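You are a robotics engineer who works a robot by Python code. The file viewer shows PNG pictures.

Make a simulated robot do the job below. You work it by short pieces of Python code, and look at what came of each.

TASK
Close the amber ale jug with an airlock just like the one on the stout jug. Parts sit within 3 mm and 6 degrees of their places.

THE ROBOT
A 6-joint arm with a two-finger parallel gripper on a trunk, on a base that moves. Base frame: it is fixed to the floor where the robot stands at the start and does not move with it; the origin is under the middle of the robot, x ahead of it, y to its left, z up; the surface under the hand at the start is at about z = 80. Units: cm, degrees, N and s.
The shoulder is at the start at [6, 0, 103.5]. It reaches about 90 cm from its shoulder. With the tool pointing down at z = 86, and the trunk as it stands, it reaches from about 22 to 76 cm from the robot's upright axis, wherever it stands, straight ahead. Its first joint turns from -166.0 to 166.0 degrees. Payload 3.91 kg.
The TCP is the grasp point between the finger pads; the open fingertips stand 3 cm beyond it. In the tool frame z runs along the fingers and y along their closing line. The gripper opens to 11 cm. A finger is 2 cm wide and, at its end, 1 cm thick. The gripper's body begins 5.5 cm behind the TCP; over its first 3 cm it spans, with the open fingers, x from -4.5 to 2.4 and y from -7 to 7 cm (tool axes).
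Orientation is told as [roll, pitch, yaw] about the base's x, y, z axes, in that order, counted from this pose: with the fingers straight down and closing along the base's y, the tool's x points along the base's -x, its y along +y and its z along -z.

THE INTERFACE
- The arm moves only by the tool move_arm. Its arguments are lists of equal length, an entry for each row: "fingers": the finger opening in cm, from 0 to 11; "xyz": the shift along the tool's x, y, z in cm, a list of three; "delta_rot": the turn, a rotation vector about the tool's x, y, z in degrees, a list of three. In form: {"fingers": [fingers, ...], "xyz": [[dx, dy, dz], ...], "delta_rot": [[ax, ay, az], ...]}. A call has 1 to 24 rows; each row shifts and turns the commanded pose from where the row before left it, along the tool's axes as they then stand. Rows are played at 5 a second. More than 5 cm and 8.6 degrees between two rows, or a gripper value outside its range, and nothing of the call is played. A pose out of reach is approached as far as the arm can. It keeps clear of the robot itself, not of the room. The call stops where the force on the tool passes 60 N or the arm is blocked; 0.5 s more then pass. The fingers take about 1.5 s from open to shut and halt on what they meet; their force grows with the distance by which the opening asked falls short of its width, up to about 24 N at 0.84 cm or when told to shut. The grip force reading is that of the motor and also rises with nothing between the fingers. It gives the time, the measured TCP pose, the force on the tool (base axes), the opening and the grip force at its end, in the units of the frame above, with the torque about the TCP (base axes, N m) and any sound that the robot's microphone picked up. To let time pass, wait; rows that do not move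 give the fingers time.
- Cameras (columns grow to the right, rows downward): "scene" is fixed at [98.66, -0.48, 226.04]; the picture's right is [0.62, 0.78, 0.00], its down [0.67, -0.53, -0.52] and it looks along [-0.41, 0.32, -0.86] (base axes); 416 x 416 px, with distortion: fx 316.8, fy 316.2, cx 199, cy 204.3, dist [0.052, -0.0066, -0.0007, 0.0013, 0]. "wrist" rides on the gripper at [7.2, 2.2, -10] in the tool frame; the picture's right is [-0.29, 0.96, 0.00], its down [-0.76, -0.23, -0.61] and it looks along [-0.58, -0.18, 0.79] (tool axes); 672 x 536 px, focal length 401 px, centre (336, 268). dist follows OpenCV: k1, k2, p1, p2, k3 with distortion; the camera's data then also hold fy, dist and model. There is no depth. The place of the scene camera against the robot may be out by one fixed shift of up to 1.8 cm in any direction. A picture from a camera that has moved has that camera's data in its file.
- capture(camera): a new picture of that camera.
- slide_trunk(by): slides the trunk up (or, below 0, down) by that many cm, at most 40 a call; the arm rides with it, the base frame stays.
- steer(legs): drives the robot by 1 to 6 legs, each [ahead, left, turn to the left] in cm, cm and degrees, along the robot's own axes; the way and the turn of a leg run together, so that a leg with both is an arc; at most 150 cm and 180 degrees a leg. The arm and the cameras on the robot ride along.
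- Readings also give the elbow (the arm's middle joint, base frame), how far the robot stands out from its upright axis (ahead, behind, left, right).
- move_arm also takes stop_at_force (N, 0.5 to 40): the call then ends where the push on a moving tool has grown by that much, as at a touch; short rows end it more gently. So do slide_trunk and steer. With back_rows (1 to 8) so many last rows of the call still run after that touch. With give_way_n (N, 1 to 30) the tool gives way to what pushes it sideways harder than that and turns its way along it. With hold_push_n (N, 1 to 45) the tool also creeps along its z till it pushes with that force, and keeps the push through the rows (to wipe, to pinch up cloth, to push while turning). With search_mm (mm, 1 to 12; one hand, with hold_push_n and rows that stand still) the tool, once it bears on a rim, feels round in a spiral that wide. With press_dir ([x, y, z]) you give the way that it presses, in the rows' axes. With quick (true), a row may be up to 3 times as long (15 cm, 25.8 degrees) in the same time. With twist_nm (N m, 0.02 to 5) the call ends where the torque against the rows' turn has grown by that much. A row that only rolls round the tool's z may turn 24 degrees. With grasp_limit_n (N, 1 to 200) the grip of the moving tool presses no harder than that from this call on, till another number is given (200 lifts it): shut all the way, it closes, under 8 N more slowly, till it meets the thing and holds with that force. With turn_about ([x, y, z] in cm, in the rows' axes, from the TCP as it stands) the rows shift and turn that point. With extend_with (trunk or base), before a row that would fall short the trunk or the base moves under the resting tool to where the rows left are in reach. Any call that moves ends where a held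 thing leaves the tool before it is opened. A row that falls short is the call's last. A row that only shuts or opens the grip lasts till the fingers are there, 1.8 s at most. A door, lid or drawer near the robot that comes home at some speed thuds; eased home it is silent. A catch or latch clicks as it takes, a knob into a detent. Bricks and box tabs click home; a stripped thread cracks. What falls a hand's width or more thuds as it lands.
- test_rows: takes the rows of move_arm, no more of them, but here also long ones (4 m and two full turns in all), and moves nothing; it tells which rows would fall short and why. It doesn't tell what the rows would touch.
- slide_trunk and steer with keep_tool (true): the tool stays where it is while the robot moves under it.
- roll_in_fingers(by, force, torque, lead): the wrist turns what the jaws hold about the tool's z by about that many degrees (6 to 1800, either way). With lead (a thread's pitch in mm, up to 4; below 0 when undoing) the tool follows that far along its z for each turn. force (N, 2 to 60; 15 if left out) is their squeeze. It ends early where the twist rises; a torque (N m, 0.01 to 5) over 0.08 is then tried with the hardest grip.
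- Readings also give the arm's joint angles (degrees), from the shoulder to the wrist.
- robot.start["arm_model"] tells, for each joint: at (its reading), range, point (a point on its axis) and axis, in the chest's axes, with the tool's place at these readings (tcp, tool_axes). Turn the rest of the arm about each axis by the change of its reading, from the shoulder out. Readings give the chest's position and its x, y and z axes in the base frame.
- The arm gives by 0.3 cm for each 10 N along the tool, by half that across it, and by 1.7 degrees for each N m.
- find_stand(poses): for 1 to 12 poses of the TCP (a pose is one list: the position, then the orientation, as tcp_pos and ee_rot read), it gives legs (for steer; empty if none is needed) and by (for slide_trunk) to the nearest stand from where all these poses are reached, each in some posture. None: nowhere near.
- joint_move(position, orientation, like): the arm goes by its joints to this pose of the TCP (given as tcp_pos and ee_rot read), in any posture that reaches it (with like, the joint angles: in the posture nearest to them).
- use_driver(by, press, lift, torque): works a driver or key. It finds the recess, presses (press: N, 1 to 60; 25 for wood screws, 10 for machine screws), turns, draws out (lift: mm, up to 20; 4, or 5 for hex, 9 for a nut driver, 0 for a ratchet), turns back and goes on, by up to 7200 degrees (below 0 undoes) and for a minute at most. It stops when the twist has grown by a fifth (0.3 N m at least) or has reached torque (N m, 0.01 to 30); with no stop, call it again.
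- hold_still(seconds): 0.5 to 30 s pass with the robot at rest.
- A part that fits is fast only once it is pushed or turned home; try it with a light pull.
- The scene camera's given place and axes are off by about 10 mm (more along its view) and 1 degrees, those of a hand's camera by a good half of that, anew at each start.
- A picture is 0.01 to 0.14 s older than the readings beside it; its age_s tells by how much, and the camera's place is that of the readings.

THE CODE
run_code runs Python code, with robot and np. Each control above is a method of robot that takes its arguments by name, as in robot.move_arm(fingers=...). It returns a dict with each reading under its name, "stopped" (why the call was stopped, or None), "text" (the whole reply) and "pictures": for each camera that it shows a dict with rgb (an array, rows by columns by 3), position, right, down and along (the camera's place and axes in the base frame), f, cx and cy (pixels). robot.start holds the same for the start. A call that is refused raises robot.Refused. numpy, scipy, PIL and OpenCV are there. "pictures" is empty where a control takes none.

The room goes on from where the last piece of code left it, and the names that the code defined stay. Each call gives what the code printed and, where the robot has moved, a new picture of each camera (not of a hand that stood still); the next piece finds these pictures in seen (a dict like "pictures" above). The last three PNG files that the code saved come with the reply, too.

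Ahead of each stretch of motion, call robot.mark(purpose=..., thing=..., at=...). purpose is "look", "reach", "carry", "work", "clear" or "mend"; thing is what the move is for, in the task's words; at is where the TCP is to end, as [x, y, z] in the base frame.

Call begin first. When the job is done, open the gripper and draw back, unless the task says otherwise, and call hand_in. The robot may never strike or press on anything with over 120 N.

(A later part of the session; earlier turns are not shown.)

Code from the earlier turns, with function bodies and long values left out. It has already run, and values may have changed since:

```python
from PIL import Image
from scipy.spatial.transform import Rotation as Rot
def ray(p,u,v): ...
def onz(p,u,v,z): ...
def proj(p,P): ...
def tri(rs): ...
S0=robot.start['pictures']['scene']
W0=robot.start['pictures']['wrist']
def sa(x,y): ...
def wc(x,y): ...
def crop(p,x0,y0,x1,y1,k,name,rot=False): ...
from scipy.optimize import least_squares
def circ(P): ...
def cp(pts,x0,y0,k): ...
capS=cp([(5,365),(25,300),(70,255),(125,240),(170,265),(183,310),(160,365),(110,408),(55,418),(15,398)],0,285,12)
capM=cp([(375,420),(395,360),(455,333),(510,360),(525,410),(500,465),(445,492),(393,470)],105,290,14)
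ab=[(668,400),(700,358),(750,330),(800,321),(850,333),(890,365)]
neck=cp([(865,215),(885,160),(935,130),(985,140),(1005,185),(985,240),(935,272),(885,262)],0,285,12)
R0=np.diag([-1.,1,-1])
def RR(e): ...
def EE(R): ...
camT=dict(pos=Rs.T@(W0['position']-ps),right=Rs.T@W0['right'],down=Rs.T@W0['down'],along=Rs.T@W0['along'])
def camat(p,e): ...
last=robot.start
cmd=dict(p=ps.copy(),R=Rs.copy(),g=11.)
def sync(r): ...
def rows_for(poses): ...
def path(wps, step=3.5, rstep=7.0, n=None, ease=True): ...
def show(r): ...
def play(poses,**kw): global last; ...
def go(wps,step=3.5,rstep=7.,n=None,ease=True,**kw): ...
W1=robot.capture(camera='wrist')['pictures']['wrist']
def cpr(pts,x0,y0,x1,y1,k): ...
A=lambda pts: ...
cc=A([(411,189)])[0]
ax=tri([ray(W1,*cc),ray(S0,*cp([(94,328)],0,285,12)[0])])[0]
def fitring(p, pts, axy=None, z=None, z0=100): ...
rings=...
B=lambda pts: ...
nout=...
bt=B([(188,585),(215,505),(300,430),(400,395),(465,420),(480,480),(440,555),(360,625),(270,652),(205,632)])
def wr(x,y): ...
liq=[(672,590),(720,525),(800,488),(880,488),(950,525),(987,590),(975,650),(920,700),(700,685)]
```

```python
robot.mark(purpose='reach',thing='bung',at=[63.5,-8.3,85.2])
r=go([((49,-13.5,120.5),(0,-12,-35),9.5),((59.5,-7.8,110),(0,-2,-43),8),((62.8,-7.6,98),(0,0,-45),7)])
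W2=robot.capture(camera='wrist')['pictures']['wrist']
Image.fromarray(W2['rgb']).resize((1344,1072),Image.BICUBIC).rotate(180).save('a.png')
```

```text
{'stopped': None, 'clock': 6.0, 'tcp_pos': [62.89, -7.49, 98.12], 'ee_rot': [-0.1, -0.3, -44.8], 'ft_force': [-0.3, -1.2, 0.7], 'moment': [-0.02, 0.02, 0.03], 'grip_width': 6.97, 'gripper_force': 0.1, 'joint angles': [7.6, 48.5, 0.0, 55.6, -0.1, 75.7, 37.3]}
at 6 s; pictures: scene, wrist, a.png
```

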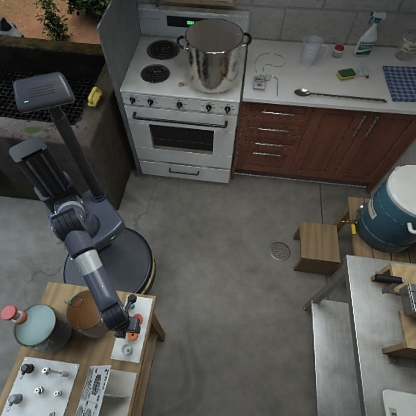

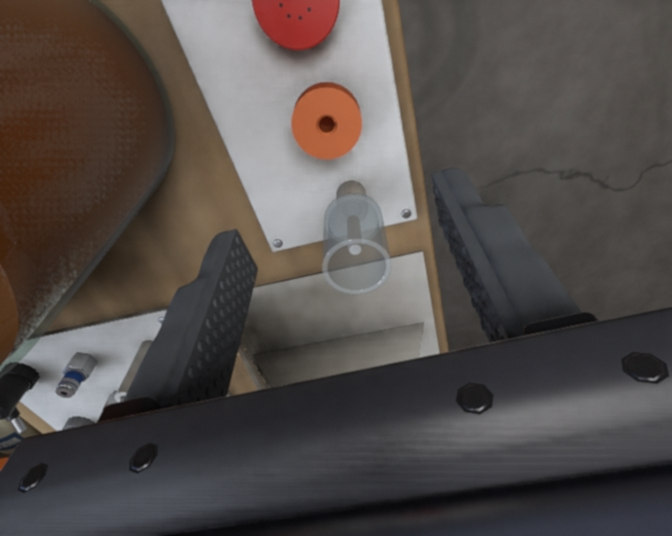

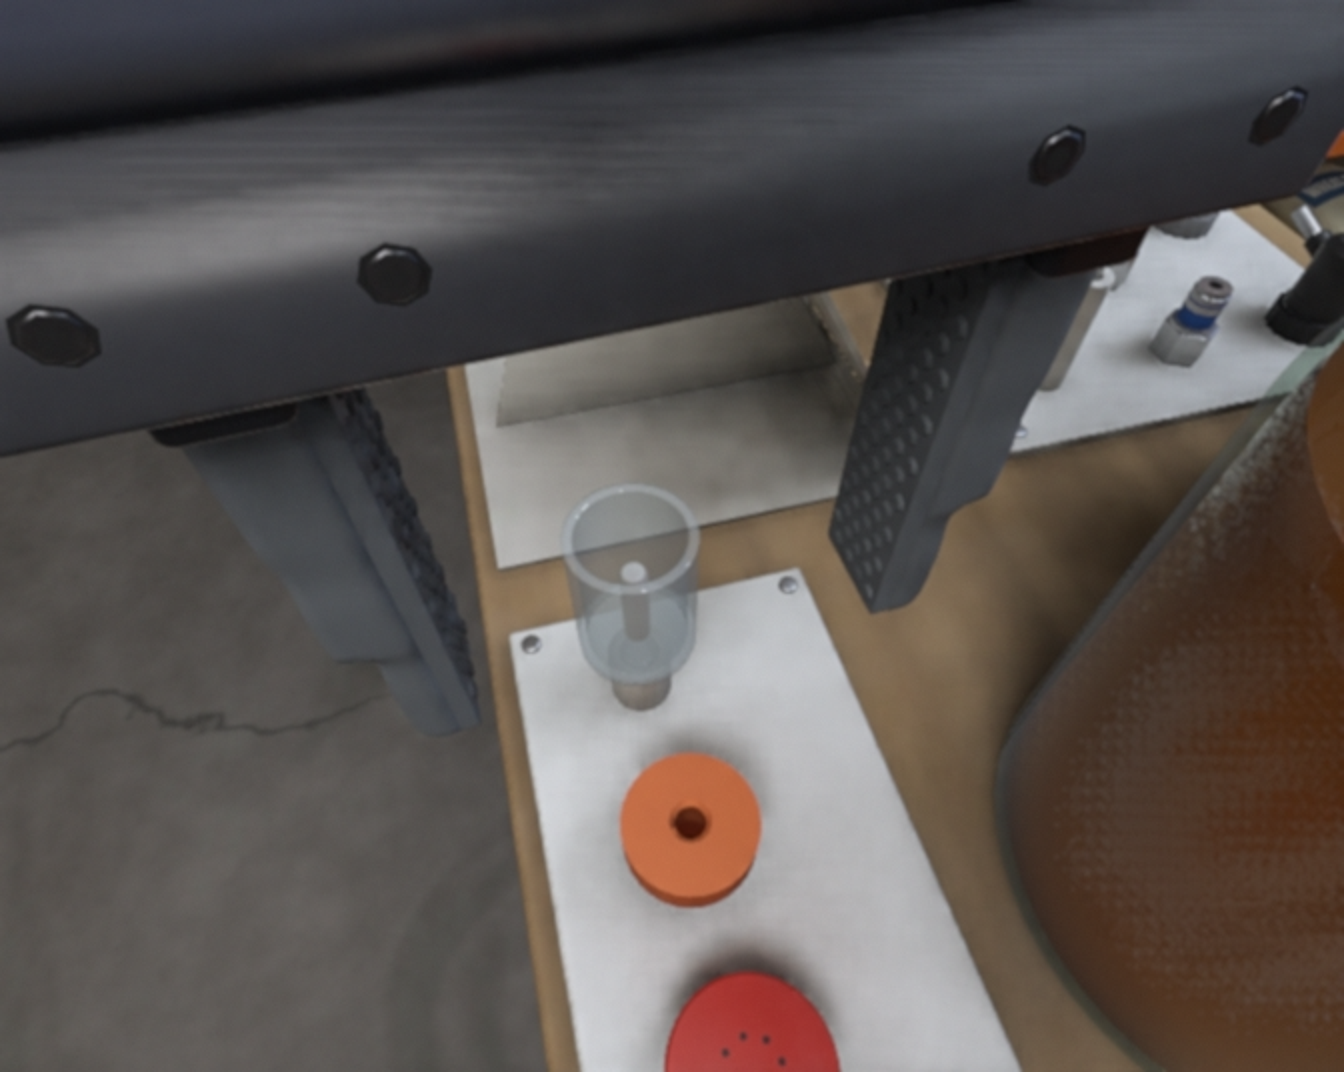

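```python
crop(W2,270,70,430,300,6,'a.png')
crop(W2,190,150,510,310,4,'b.png')
crop(W0,140,135,560,310,3,'c.png')
```

```text
at 6 s; pictures: a.png, b.png, c.png
```

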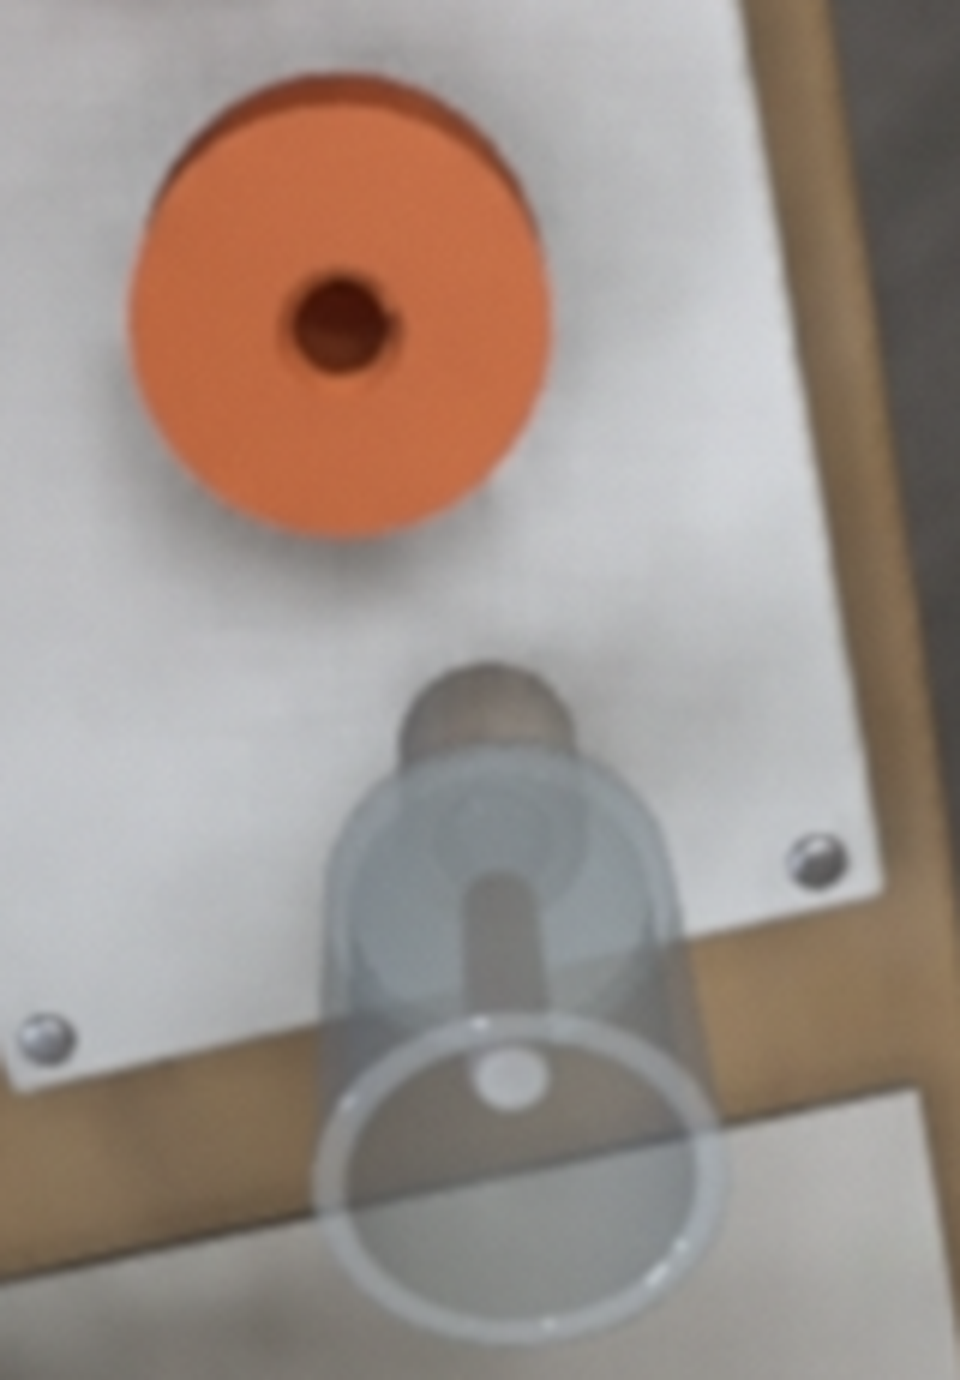

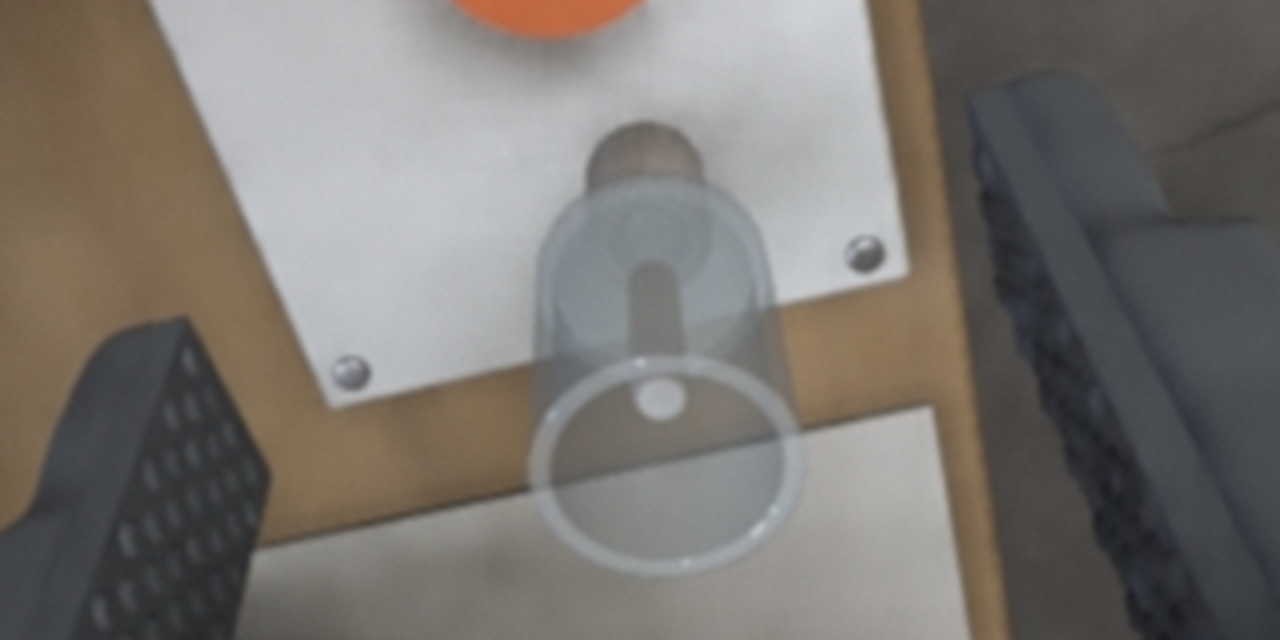

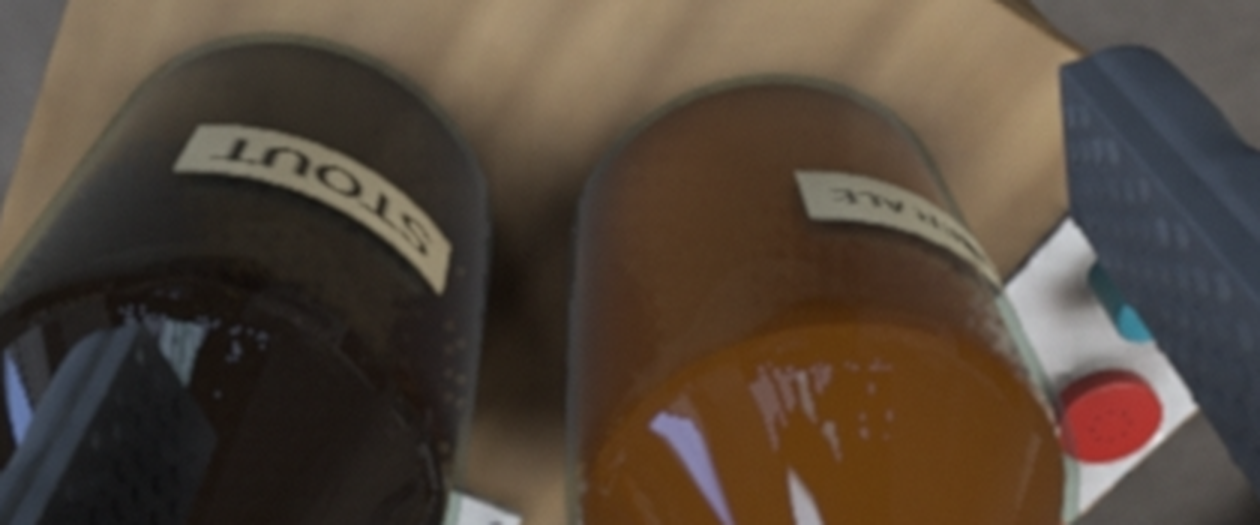

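```python
# tool pose for each wrist picture recovered from the given camera pose
Cn=np.c_[camT['right'],camT['down'],camT['along']]
U,_,Vt=np.linalg.svd(np.c_[[-0.29,0.96,0],[-0.76,-0.23,-0.61],[-0.58,-0.18,0.79]]);print(U@Vt,Cn)
cpos_n=np.array([7.2,2.2,-10.])
tips=[((1,-3.485,3),cp([(186,318)],190,150,4)[0]),((-1,-3.485,3),cp([(270,478)],190,150,4)[0]),((1,3.485,3),cp([(967,98)],190,150,4)[0]),
((1,-5.49,3),cp([(143,322)],140,135,3)[0]),((-1,-5.49,3),cp([(217,440)],140,135,3)[0]),((1,5.49,3),cp([(1061,68)],140,135,3)[0]),((-1,5.49,3),cp([(1068,218)],140,135,3)[0])]
ct=dict(position=camT['pos'],right=camT['right'],down=camT['down'],along=camT['along'],f=W0['f'],cx=336.,cy=268.)
for P,q in tips: print(P,proj(ct,P)[0],np.array(q))
for W,rr in((W2,last),):
    R=RR(rr['ee_rot']);print(R.T@(W['position']-rr['tcp_pos']),R.T@np.c_[W['right'],W['down'],W['along']])
C=lambda pts:cp(pts,270,70,6)
bung2=C([(130,320),(160,205),(240,130),(340,103),(450,135),(525,215),(552,320),(520,435),(440,515),(340,541),(235,510),(160,430)])
rim2=C([(313,1185),(340,1100),(420,1035),(520,1010),(630,1035),(700,1095),(728,1175),(700,1260),(620,1325),(520,1346),(420,1325),(345,1265)])
for z in (82.5,83,83.5,84): print('bung',z,fitring(W2,bung2,z=z))
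for z in (88,89,90,91): print('rim',z,fitring(W2,rim2,z=z),fitring(W1,bt,z=z))
print('socket',fitring(W2,C([(400,745),(420,695),(455,668),(490,661),(535,675),(565,710),(577,745)]),z=80.3))
print(tri([ray(W2,*C([(340,321)])[0]),ray(S0,*cp([(388,625)],105,290,14)[0])]))
```

```text
[[-0.29 -0.76 -0.58]
 [ 0.96 -0.23 -0.18]
 [ 0.   -0.61  0.79]] [[-0.29 -0.76 -0.58]
 [ 0.96 -0.23 -0.17]
 [-0.   -0.61  0.8 ]]
(1, -3.485, 3) [238.65 215.08] [236.12 229.12]
(-1, -3.485, 3) [260.06 256.65] [257.12 269.12]
(1, 3.485, 3) [424.22 163.32] [431.38 174.12]
(1, -5.49, 3) [190.72 228.45] [187.33 242.  ]
(-1, -5.49, 3) [215.05 268.19] [212.   281.33]
(1, 5.49, 3) [483.82 146.7 ] [493.33 157.33]
(-1, 5.49, 3) [488.01 198.18] [495.67 207.33]
[  7.07   2.05 -10.14] [[-0.29 -0.76 -0.58]
 [ 0.96 -0.23 -0.18]
 [-0.   -0.61  0.8 ]]
bung 82.5 (array([62.75, -8.65]), np.float64(2.2592846679219374), np.float64(0.02408430457839475))
bung 83 (array([62.68, -8.5 ]), np.float64(2.2153638928840356), np.float64(0.023616102700900653))
bung 83.5 (array([62.61, -8.35]), np.float64(2.1714431178448534), np.float64(0.02314790082340395))
bung 84 (array([62.55, -8.2 ]), np.float64(2.1275223428090246), np.float64(0.02267969894590754))
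rim 88 (array([ 67.83, -14.07]), np.float64(2.2107762074729322), np.float64(0.027063631615284578)) (array([ 69.53, -12.66]), np.float64(2.1245200452192554), np.float64(0.05042059821222106))
rim 89 (array([ 67.41, -13.43]), np.float64(2.101440094343722), np.float64(0.025725173078426818)) (array([ 68.44, -12.75]), np.float64(2.0722820308291743), np.float64(0.04918084905528552))
rim 90 (array([ 66.99, -12.78]), np.float64(1.9921039812146586), np.float64(0.024386714541570948)) (array([ 67.34, -12.85]), np.float64(2.020044016440436), np.float64(0.04794109989834599))
rim 91 (array([ 66.56, -12.13]), np.float64(1.8827678680865978), np.float64(0.023048256004714638)) (array([ 66.24, -12.94]), np.float64(1.967806002051819), np.float64(0.04670135074140907))
socket (array([ 67.1 , -13.04]), np.float64(1.1212009930235107), np.float64(0.021912682811960023))
(array([62.93, -8.57, 81.59]), [np.float64(0.26560889502620694), np.float64(0.2656088950262069)])
at 6 s; pictures: none, as the robot has not moved
```

```python
np.set_printoptions(precision=3)
a_=-np.array([7.2,2.2,-12.5-0]);
al=np.array([-0.58,-0.18,0.79]);
def orth(M):
    U,_,Vt=np.linalg.svd(M);return U@Vt
def Rc(W): return orth(np.c_[W['right'],W['down'],W['along']])
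print(R0.T@Rc(W0)); print(RR((0,0,-45)).T@Rc(W2)); print(RR((0,-27,-24)).T@Rc(W1))
Cn=orth(R0.T@Rc(W0))
def toolof(W):
    R=Rc(W)@Cn.T;return np.array(W['position'])-R@cpos_n,R
for W in (W0,W1,W2): p,R=toolof(W);print(p,EE(R))
crop(W1,300,40,380,100,10,'a.png');crop(W2,60,290,200,420,8,'b.png');crop(W0,220,280,330,400,8,'c.png')
```

```text
[[-0.29  -0.761 -0.581]
 [ 0.957 -0.231 -0.176]
 [-0.    -0.607  0.795]]
[[-0.288 -0.758 -0.585]
 [ 0.958 -0.228 -0.175]
 [-0.001 -0.611  0.792]]
[[-0.293 -0.761 -0.579]
 [ 0.956 -0.231 -0.18 ]
 [ 0.003 -0.606  0.795]]
[ 27.26 -17.84 114.63] [-0. -0.  0.]
[ 34.058 -22.984 123.016] [ -0.085 -26.918 -24.181]
[62.876 -7.679 98.259] [ -0.044  -0.297 -44.836]
at 6 s; pictures: a.png, b.png, c.png
```

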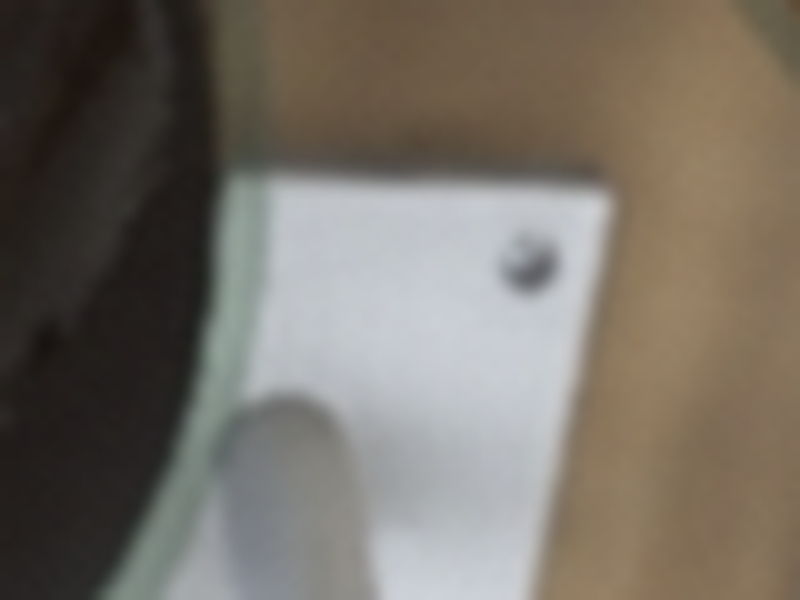

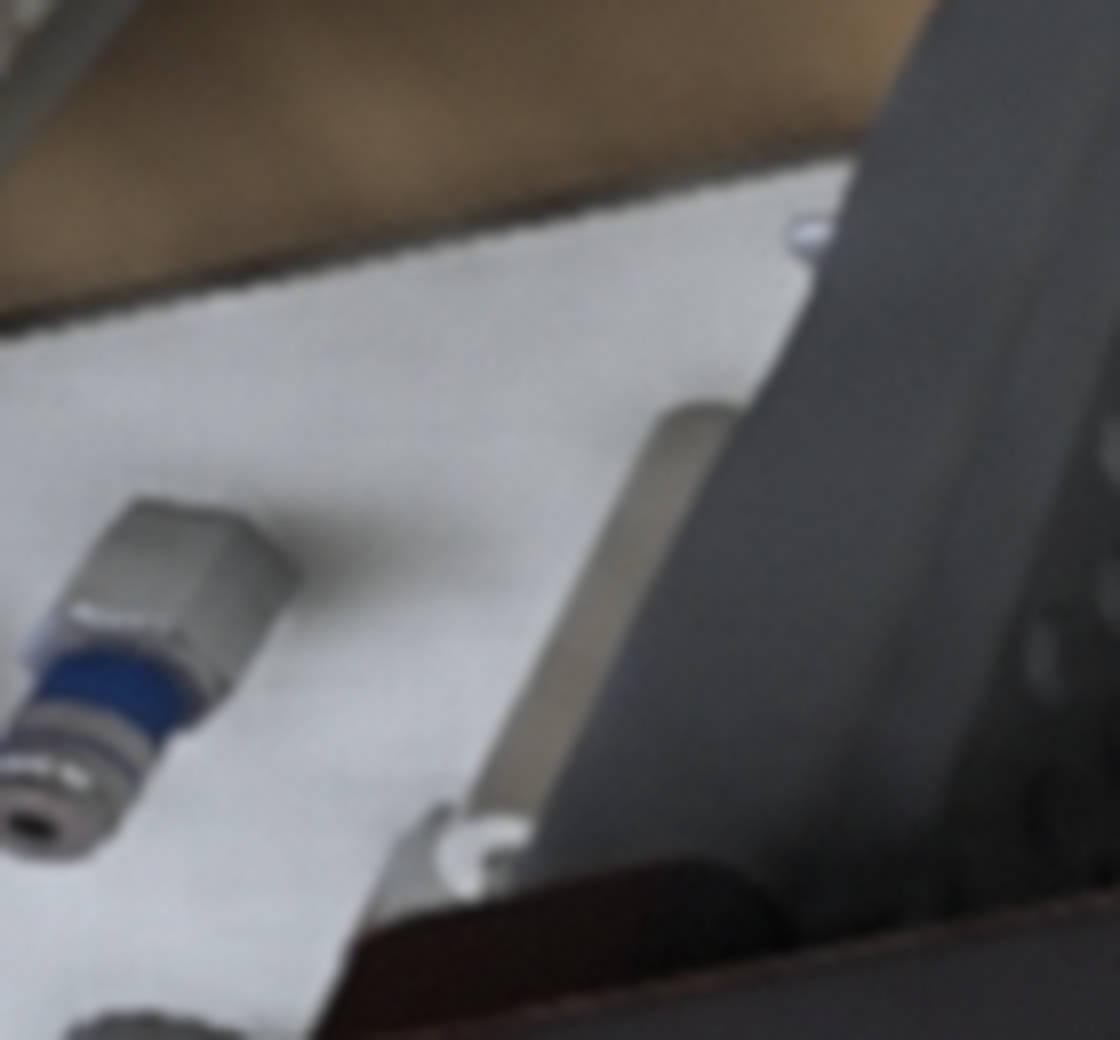

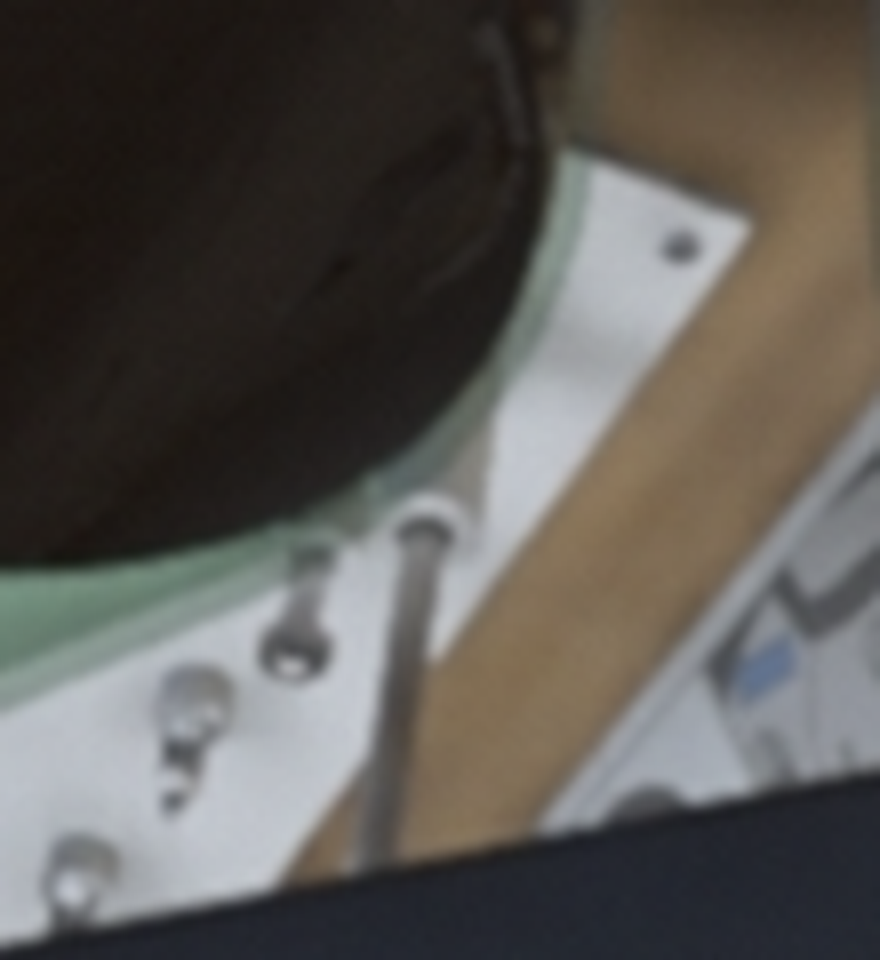

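```python
views={'W0':W0,'W1':W1,'W2':W2}
cpos_n=np.array([7.15,2.15,-10.08])
pobs={ 'screw':[('W0',cp([(680,247)],220,280,8)[0]),('W1',cp([(529,263)],300,40,10)[0]),('W2',cp([(817,236)],60,290,8)[0]),('S',sa(533,774))],
 'mc':[('W0',cp([(755,223)],220,280,8)[0]),('W1',cp([(615,188)],300,40,10)[0]),('S',sa(557,759))],
 'stand':[('W1',B([(548,496)])[0]),('W2',C([(920,1088)])[0]),('S',sa(958,820))],
 'm3':[('W2',C([(886,890)])[0]),('S',sa(975,748))],
 'm4':[('W2',C([(15,1097)])[0]),('S',sa(776,720))],
 'capc':[('W0',cp([(1110,426)],140,135,3)[0]),('W2',(295.5,5.5)),('S',cp([(449,412)],105,290,14)[0])],
 'stoutc':[('W1',cc),('S',cp([(94,328)],0,285,12)[0])],
 'cardb':[('W1',wr(560,950)),('S',sa(630,772))]}
pinit=dict(screw=(58.6,-32.5,80.4),mc=(58.7,-31.2,80.3),stand=(75,-14,80),m3=(73.5,-12,80.3),m4=(65,-20.3,80.3),capc=(59.2,-3.5,82),stoutc=(40,-34.5,117),cardb=(62,-28.4,80))
robs={'rim':[('W1',bt),('W2',rim2)],'bung':[('W2',bung2),('S',cp([(317,630),(340,565),(390,543),(440,570),(455,620),(430,680),(380,703),(335,680)],105,290,14))],
 'neck':[('W1',nout),('S',neck)],'abase':[('W0',[wc(*q) for q in ab])],'sbungtop':[('W1',A(rings['bungtop']))],'sbungbot':[('W1',A(rings['bungbot']))],'scap':[('W1',A(rings['captop'])),('S',capS)],'cap':[('S',capM)]}
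rinit=dict(rim=(67,-12.8,90,2),bung=(62.7,-8.4,83.3,2.2),neck=(47.2,-16.5,108,2.2),abase=(47,-16.4,80.5,7.85),sbungtop=(40,-34.5,109.7,2.2),sbungbot=(40,-34.5,108.2,2.2),scap=(40,-34.5,117,2.4),cap=(59.2,-3.5,82,2.35))
def mk(W,dt,dr,fs,pt=np.zeros(3),pr=np.zeros(3)):
    p,R=toolof(W);p=p+pt;R=Rot.from_rotvec(np.radians(pr)).as_matrix()@R
    M=R@Rot.from_rotvec(np.radians(dr)).as_matrix()@Cn
    return dict(position=p+R@(cpos_n+dt),right=M[:,0],down=M[:,1],along=M[:,2],f=W['f']*(1+fs),cx=336.,cy=268.,rgb=W['rgb'])
def tcam(dt,dr,fs):
    M=Rot.from_rotvec(np.radians(dr)).as_matrix()@Cn
    return dict(position=cpos_n+dt,right=M[:,0],down=M[:,1],along=M[:,2],f=W0['f']*(1+fs),cx=336.,cy=268.)
def ringres(c,pts,g):
    # pixel distance of pts from projected circle
    th=np.linspace(0,2*np.pi,181);Q=proj(c,np.c_[g[0]+g[3]*np.cos(th),g[1]+g[3]*np.sin(th),np.full(181,g[2])])
    a=Q[:-1];d=Q[1:]-a;pts=np.array(pts);m=(a+Q[1:])/2
    i=np.argmin(((pts[:,None]-m[None])**2).sum(2),1);w=pts-a[i]
    return (w[:,0]*d[i,1]-w[:,1]*d[i,0])/np.linalg.norm(d[i],axis=1)
def extra(P,G):
    return [*((G['sbungtop'][:2]-P['stoutc'][:2])/.05),*((G['sbungbot'][:2]-P['stoutc'][:2])/.05),*((G['scap'][:3]-P['stoutc'])/.03),*((G['cap'][:3]-P['capc'])/.03),
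     (G['cap'][3]-G['scap'][3])/.03,(G['sbungtop'][3]-G['bung'][3])/.03,(G['sbungbot'][3]-G['bung'][3])/.03,(G['sbungbot'][2]-G['neck'][2])/.1,*((G['abase'][:2]-G['neck'][:2])/.15),(G['abase'][2]-P['mc'][2])/.4,
     (P['m3'][2]-P['mc'][2])/.1,(P['m4'][2]-P['mc'][2])/.1,(P['stand'][2]-P['mc'][2]+.1)/.15]
def BA(tipw=1.,verbose=True):
    vn=list(views);pn=list(pobs);rn=list(robs)
    def un(x):
        i=15;V={}
        for n in vn: V[n]=mk(views[n],x[:3],x[3:6],x[6],x[i:i+3],x[i+3:i+6]);i+=6
        M=Rot.from_rotvec(np.radians(x[10:13])).as_matrix()@Rc(S0);V['S']=dict(S0,position=S0['position']+x[7:10],right=M[:,0],down=M[:,1],along=M[:,2])
        j=i;P={};G={}
        for n in pn:P[n]=x[i:i+3];i+=3
        for n in rn:G[n]=x[i:i+4];i+=4
        return V,P,G,j
    def res(x):
        V,P,G,j=un(x)
        r=[*(x[:3]/.35),*(x[3:6]/.4),x[6]/.005,*(x[7:10]/1.),*(x[10:13]/.7),x[13]/.1,x[14]/.1]
        r+=list((x[15:j].reshape(-1,6)/[.06,.06,.06,.12,.12,.12]).ravel())
        tc=tcam(x[:3],x[3:6],x[6])
        for T,q in tips: r+=list(tipw*(proj(tc,[T[0]*(1+x[13]),T[1],T[2]+x[14]])[0]-q)/1.5)
        for n in pn:
            for v,q in pobs[n]: r+=list((proj(V[v],P[n])[0]-q)/(.5 if v=='S' else .7))
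        for n in rn:
            for v,q in robs[n]: r+=list(ringres(V[v],q,G[n])/(.7 if v=='S' else .8))
        return np.array(r+extra(P,G))
    x0=np.r_[np.zeros(15+6*len(vn)),np.concatenate([pinit[n] for n in pn]),np.concatenate([rinit[n] for n in rn])]
    s=least_squares(res,x0,loss='soft_l1',f_scale=2);V,P,G,j=un(s.x)
    sd=np.sqrt(np.diag(np.linalg.inv(s.jac.T@s.jac)))
    if verbose:
        print('cost',s.cost,len(s.fun)-len(x0));print('mount',s.x[:7],sd[:7],'scene',s.x[7:13],'tip',s.x[13:15])
        _,Ps,Gs,_=un(sd)
        for n in P:print(n,P[n],Ps[n])
        for n in G:print(n,G[n],Gs[n])
    return s.x,V,P,G
X,V,P,G=BA(0.);X,V,P,G=BA(1.)
```

```text
cost 20.71230164589985 133
mount [ 0.046 -0.206 -0.239 -0.343  0.519  0.334 -0.001] [0.263 0.278 0.272 0.196 0.256 0.226 0.004] scene [-0.044 -0.453 -0.653  0.14   0.564 -0.2  ] tip [-0.  0.]
screw [ 57.217 -32.107  81.279] [0.211 0.225 0.362]
mc [ 57.485 -30.769  80.838] [0.235 0.234 0.406]
stand [ 74.709 -14.614  80.624] [0.25  0.244 0.408]
m3 [ 72.32  -12.056  80.866] [0.25  0.251 0.411]
m4 [ 63.484 -20.453  80.867] [0.223 0.268 0.412]
capc [58.097 -3.531 83.195] [0.246 0.253 0.412]
stoutc [ 39.254 -34.249 117.187] [0.208 0.254 0.297]
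cardb [ 60.696 -27.988  80.77 ] [0.265 0.247 0.444]
rim [ 66.624 -12.614  90.267   1.968] [0.231 0.232 0.348 0.02 ]
bung [62.258 -8.033 84.224  2.115] [0.237 0.255 0.449 0.028]
neck [ 46.541 -16.397 108.516   2.197] [0.228 0.235 0.304 0.021]
abase [ 46.514 -16.525  80.733   7.856] [0.258 0.24  0.525 0.135]
sbungtop [ 39.264 -34.243 109.993   2.11 ] [0.207 0.259 0.317 0.032]
sbungbot [ 39.27  -34.248 108.548   2.104] [0.205 0.256 0.314 0.033]
scap [ 39.251 -34.239 117.173   2.327] [0.209 0.253 0.296 0.03 ]
cap [58.097 -3.531 83.195  2.325] [0.247 0.254 0.413 0.04 ]
cost 28.387432876137176 133
mount [-0.147 -0.046  0.53  -0.243  0.759  0.291 -0.002] [0.072 0.053 0.141 0.169 0.238 0.158 0.004] scene [ 0.022 -0.48  -1.476  0.185  0.526 -0.097] tip [-0.049 -0.135]
screw [ 57.383 -32.096  80.454] [0.139 0.137 0.245]
mc [ 57.701 -30.774  79.94 ] [0.163 0.148 0.294]
stand [ 74.893 -14.579  79.729] [0.152 0.138 0.296]
m3 [ 72.507 -12.026  79.971] [0.145 0.133 0.304]
m4 [ 63.655 -20.468  79.972] [0.119 0.181 0.304]
capc [58.242 -3.504 82.286] [0.098 0.09  0.312]
stoutc [ 39.605 -34.214 116.549] [0.13  0.143 0.156]
cardb [ 60.905 -27.974  79.903] [0.199 0.157 0.355]
rim [ 66.821 -12.593  89.454   1.967] [0.095 0.112 0.218 0.019]
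bung [62.424 -8.005 83.403  2.118] [0.093 0.119 0.364 0.028]
neck [ 46.807 -16.415 107.884   2.182] [0.135 0.069 0.175 0.02 ]
abase [ 46.76  -16.497  79.747   7.935] [0.184 0.11  0.432 0.132]
sbungtop [ 39.606 -34.215 109.369   2.111] [0.133 0.15  0.196 0.033]
sbungbot [ 39.61  -34.224 107.919   2.105] [0.13  0.145 0.19  0.034]
scap [ 39.607 -34.199 116.534   2.313] [0.131 0.143 0.155 0.029]
cap [58.242 -3.504 82.286  2.312] [0.102 0.094 0.313 0.039]
at 6 s; pictures: none, as the robot has not moved
```

```python
r=go([((62.42,-8.0,89.5),(0,0,-45),6.4)],step=2.5)
W3=robot.capture(camera='wrist')['pictures']['wrist'];print(toolof(W3)[0],EE(toolof(W3)[1]))
crop(W3,220,100,460,380,5,'a.png')
```

```text
{'stopped': None, 'clock': 7.4, 'tcp_pos': [62.48, -7.82, 89.75], 'ee_rot': [-0.2, -0.1, -44.8], 'ft_force': [0.5, 0.7, 0.6], 'moment': [0.0, 0.0, -0.01], 'grip_width': 6.48, 'gripper_force': 0.0, 'joint angles': [7.8, 54.1, 0.0, 61.1, -0.3, 64.8, 37.1]}
[62.468 -7.869 89.57 ] [ -0.225  -0.328 -44.744]
at 7 s; pictures: scene, wrist, a.png
```

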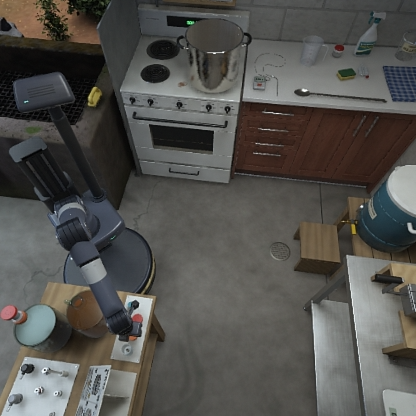

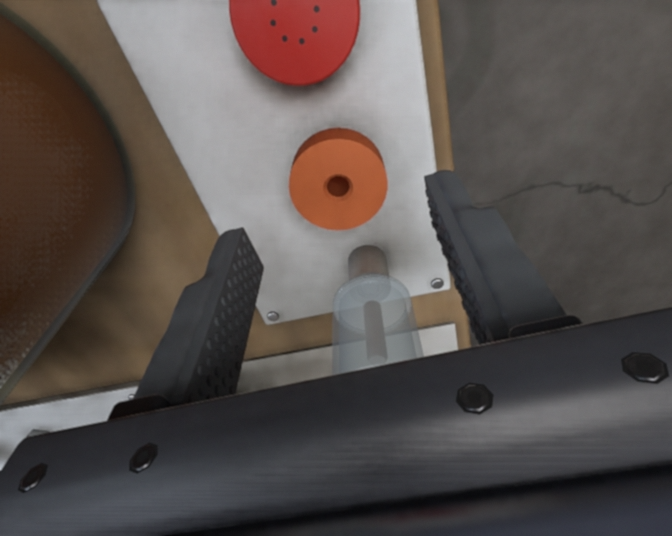

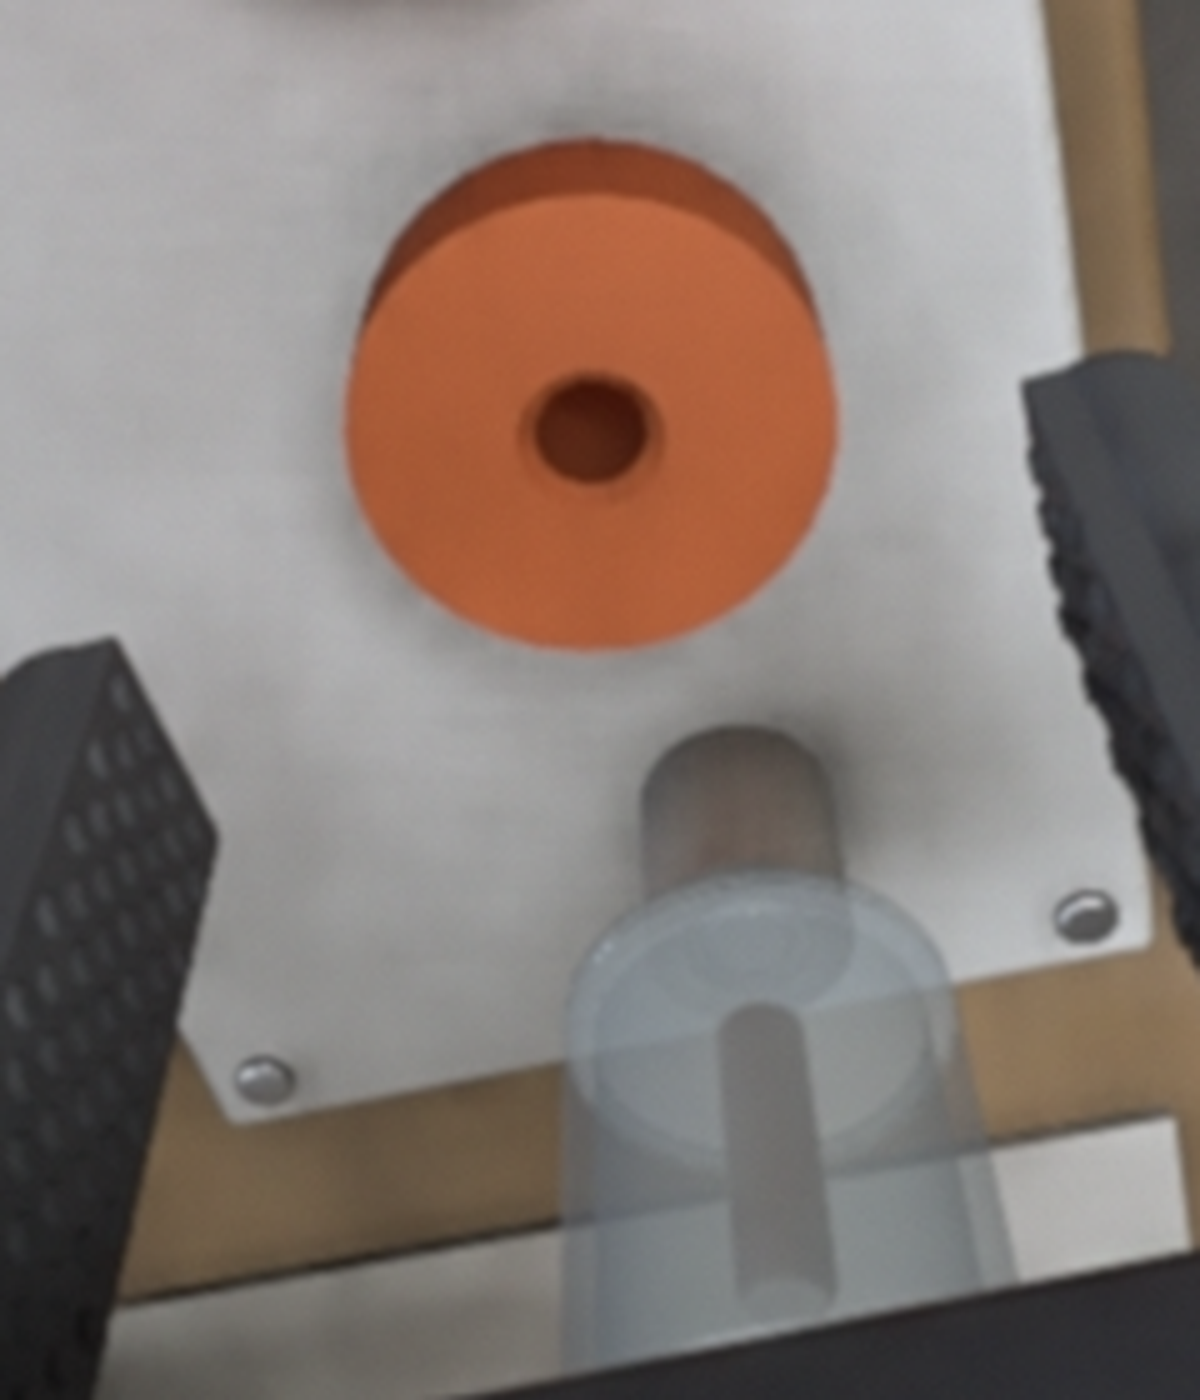

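```python
D=lambda pts:cp(pts,220,100,5)
views['W3']=W3
def edgepts(W,c,g,score,span=5,n=48,sign=1,angs=None):
    # sub-pixel edges along normals of projected circle g; score: image of "insideness"
    from scipy.ndimage import map_coordinates,gaussian_filter1d
    th=np.radians(angs) if angs is not None else np.linspace(0,2*np.pi,n,endpoint=False)
    f=lambda t:proj(c,np.c_[g[0]+g[3]*np.cos(t),g[1]+g[3]*np.sin(t),np.full(len(t),g[2])])
    Q=f(th);T=f(th+.01)-Q;N=np.c_[T[:,1],-T[:,0]];N/=np.linalg.norm(N,axis=1)[:,None]
    N*=np.sign(((Q-Q.mean(0))*N).sum(1).mean()) if angs is None else np.sign(((Q-proj(c,g[:3]))*N).sum(1).mean())
    s=np.arange(-span,span+.01,.1);out=[]
    for q,m in zip(Q,N):
        v=map_coordinates(score,[q[1]+s*m[1],q[0]+s*m[0]],order=3,mode='nearest')
        d=-sign*gaussian_filter1d(v,6,order=1);out.append(q+s[np.argmax(d)]*m)
    return np.array(out)
bung3=D([(345,425),(365,330),(450,235),(590,193),(730,235),(815,325),(839,425),(810,530),(720,618),(590,651),(460,615),(375,530)])
bungb3=D([(385,270),(440,198),(510,155),(595,138),(680,157),(750,200),(800,275)])
robs['bung'].append(('W3',bung3))
robs['bungb']=[('W3',bungb3),('W2',C([(185,150),(250,95),(340,72),(430,93),(495,155)]))];rinit['bungb']=(62.4,-8,82,2.1)
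robs['socket']=[('W3',D([(641,815),(660,765),(700,733),(740,724),(790,735),(825,770)])),('W2',C([(400,745),(420,695),(455,668),(490,661),(535,675),(565,710),(577,745)]))];rinit['socket']=(66.8,-12.6,80,1.1)
robs['bodyb']=[('W3',D([(566,1020),(595,945),(670,890),(760,870),(850,888),(920,935),(955,995)])),('W2',C([(325,880),(355,808),(420,760),(495,745),(570,760),(635,808),(668,870)]))];rinit['bodyb']=(66.8,-12.6,84,1.97)
pobs['s3']=[('W2',C([(818,860)])[0]),('W3',D([(1086,916)])[0])];pinit['s3']=(71,-12,80.3)
pobs['s4']=[('W2',C([(46,1039)])[0]),('W3',D([(265,1080)])[0])];pinit['s4']=(64,-19,80.3)
pobs['m3'].append(('W3',D([(1151,945)])[0]));pobs['m4'].append(('W3',D([(236,1126)])[0]));pobs['stand'].append(('W3',D([(1174,1116)])[0]))
pobs['tube']=[('W2',C([(511,1078)])[0]),('W3',D([(786,1305)])[0])];pinit['tube']=(66.8,-12.6,88)
red=lambda W:W['rgb'][...,0].astype(float)-W['rgb'][...,1]
g=G['cap'].copy()
e2=edgepts(W2,V['W2'],g,red(W2),span=8,angs=np.arange(-115,20,10));print(e2.round(1).tolist())
c3=mk(W3,X[:3],X[3:6],X[6]);e3=edgepts(W3,c3,g,red(W3),span=9,angs=np.arange(-135,30,10));print(e3.round(1).tolist())
robs['cap']+=[('W2',[q for q in e2 if q[1]>3]),('W3',[q for q in e3 if q[1]>3])]
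tips+=[((1,-3.22,3),D([(115,637)])[0]),((-1,-3.22,3),D([(218,835)])[0]),((1,3.22,3),D([(1023,383)])[0])]
ex0=extra
def extra(P,G): return ex0(P,G)+[*((G['bungb']-G['bung'])[[0,1,3]]/.02),*((G['bodyb']-G['rim'])[[0,1,3]]/[.06,.06,.02]),*((G['socket']-G['bodyb'])[:2]/.06),*((P['tube'][:2]-G['rim'][:2])/.04),(G['socket'][2]-P['m3'][2])/.1,(G['bung'][2]-G['bungb'][2]-G['sbungtop'][2]+G['sbungbot'][2])/.03]
X,V,P,G=BA(1.)
```

```text
[[265.8, 33.6], [271.2, 39.2], [277.2, 43.4], [283.4, 46.8], [289.7, 48.7], [296.1, 49.4], [302.3, 49.2], [308.4, 47.9], [314.4, 45.6], [320.0, 41.9], [325.2, 37.2], [329.9, 31.3], [333.8, 24.4], [336.6, 16.5]]
[[236.9, 40.3], [242.4, 50.9], [249.1, 60.2], [256.6, 68.2], [265.0, 74.5], [273.7, 79.5], [282.8, 82.8], [292.1, 84.5], [301.5, 84.7], [310.9, 83.5], [320.2, 80.5], [329.0, 75.4], [337.3, 68.6], [344.8, 60.1], [350.8, 49.7], [355.5, 38.0], [358.5, 25.1]]
cost 48.621849782743105 230
mount [-0.157 -0.066  0.57  -0.287  0.714  0.247 -0.002] [0.06  0.044 0.137 0.148 0.175 0.149 0.004] scene [ 0.038 -0.6   -1.342  0.241  0.492 -0.145] tip [-0.056 -0.129]
screw [ 57.502 -32.095  80.393] [0.112 0.124 0.2  ]
mc [ 57.717 -30.729  80.018] [0.141 0.13  0.222]
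stand [ 74.963 -14.554  79.73 ] [0.128 0.116 0.228]
m3 [ 72.536 -12.028  80.1  ] [0.116 0.105 0.222]
m4 [ 63.78  -20.375  80.046] [0.087 0.159 0.23 ]
capc [58.283 -3.407 82.221] [0.071 0.073 0.225]
stoutc [ 39.627 -34.193 116.545] [0.122 0.133 0.15 ]
cardb [ 60.961 -27.955  79.921] [0.186 0.142 0.314]
s3 [ 71.41 -11.95  80.32] [0.201 0.179 0.37 ]
s4 [ 63.725 -19.139  80.329] [0.106 0.286 0.376]
tube [ 66.889 -12.598  87.596] [0.081 0.094 0.178]
rim [ 66.9   -12.592  89.429   1.963] [0.079 0.09  0.173 0.017]
bung [62.524 -8.027 83.29   2.112] [0.068 0.081 0.218 0.02 ]
neck [ 46.827 -16.423 107.889   2.181] [0.128 0.063 0.166 0.019]
abase [ 46.775 -16.476  79.8     7.933] [0.178 0.1   0.391 0.129]
sbungtop [ 39.631 -34.197 109.372   2.104] [0.124 0.139 0.184 0.029]
sbungbot [ 39.632 -34.201 107.938   2.1  ] [0.121 0.135 0.181 0.03 ]
scap [ 39.627 -34.178 116.531   2.302] [0.124 0.133 0.148 0.024]
cap [58.254 -3.354 82.218  2.288] [0.067 0.064 0.225 0.025]
bungb [62.526 -8.032 81.858  2.091] [0.07  0.083 0.233 0.027]
socket [ 66.916 -12.614  80.133   1.106] [0.083 0.101 0.224 0.027]
bodyb [ 66.899 -12.631  83.974   1.957] [0.079 0.096 0.199 0.021]
at 7 s; pictures: none, as the robot has not moved
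```

```python
cmd['p']=cmd['p']+[0.05,0.08,0.13];cmd['R']=Rot.from_euler('xyz',[-.1,-.2,.15],degrees=True).as_matrix()@cmd['R']
E=(0,0,-45)
r=go([((62.52,-8.03,85.0),E,5.6)],step=1.5,stop_at_force=8)
if not r['stopped']:
    r=play([(cmd['p'],cmd['R'],0.)])
W4=robot.capture(camera='wrist')['pictures']['wrist'];print(toolof(W4)[0],EE(toolof(W4)[1]))
crop(W4,220,130,460,380,5,'a.png')
```

```text
{'stopped': None, 'clock': 10.0, 'tcp_pos': [62.52, -7.87, 84.97], 'ee_rot': [-0.2, 0.1, -45.2], 'ft_force': [0.4, 0.6, -0.5], 'moment': [0.01, -0.01, 0.01], 'grip_width': 5.65, 'gripper_force': 0.1, 'joint angles': [8.0, 58.5, 0.0, 61.7, 0.0, 60.0, 37.1]}
{'stopped': None, 'clock': 11.1, 'tcp_pos': [62.62, -8.1, 85.12], 'ee_rot': [-0.1, 0.3, -45.1], 'ft_force': [0.2, 0.4, 0.0], 'moment': [0.01, -0.03, 0.01], 'grip_width': 4.09, 'gripper_force': 24.2, 'joint angles': [8.1, 58.5, 0.0, 61.5, 0.2, 60.3, 36.9]}
['mean force: [-0.19, 0.21, 0.18]']
[62.582 -8.039 85.02 ] [ -0.185   0.218 -45.117]
at 11 s; pictures: scene, wrist, a.png
```

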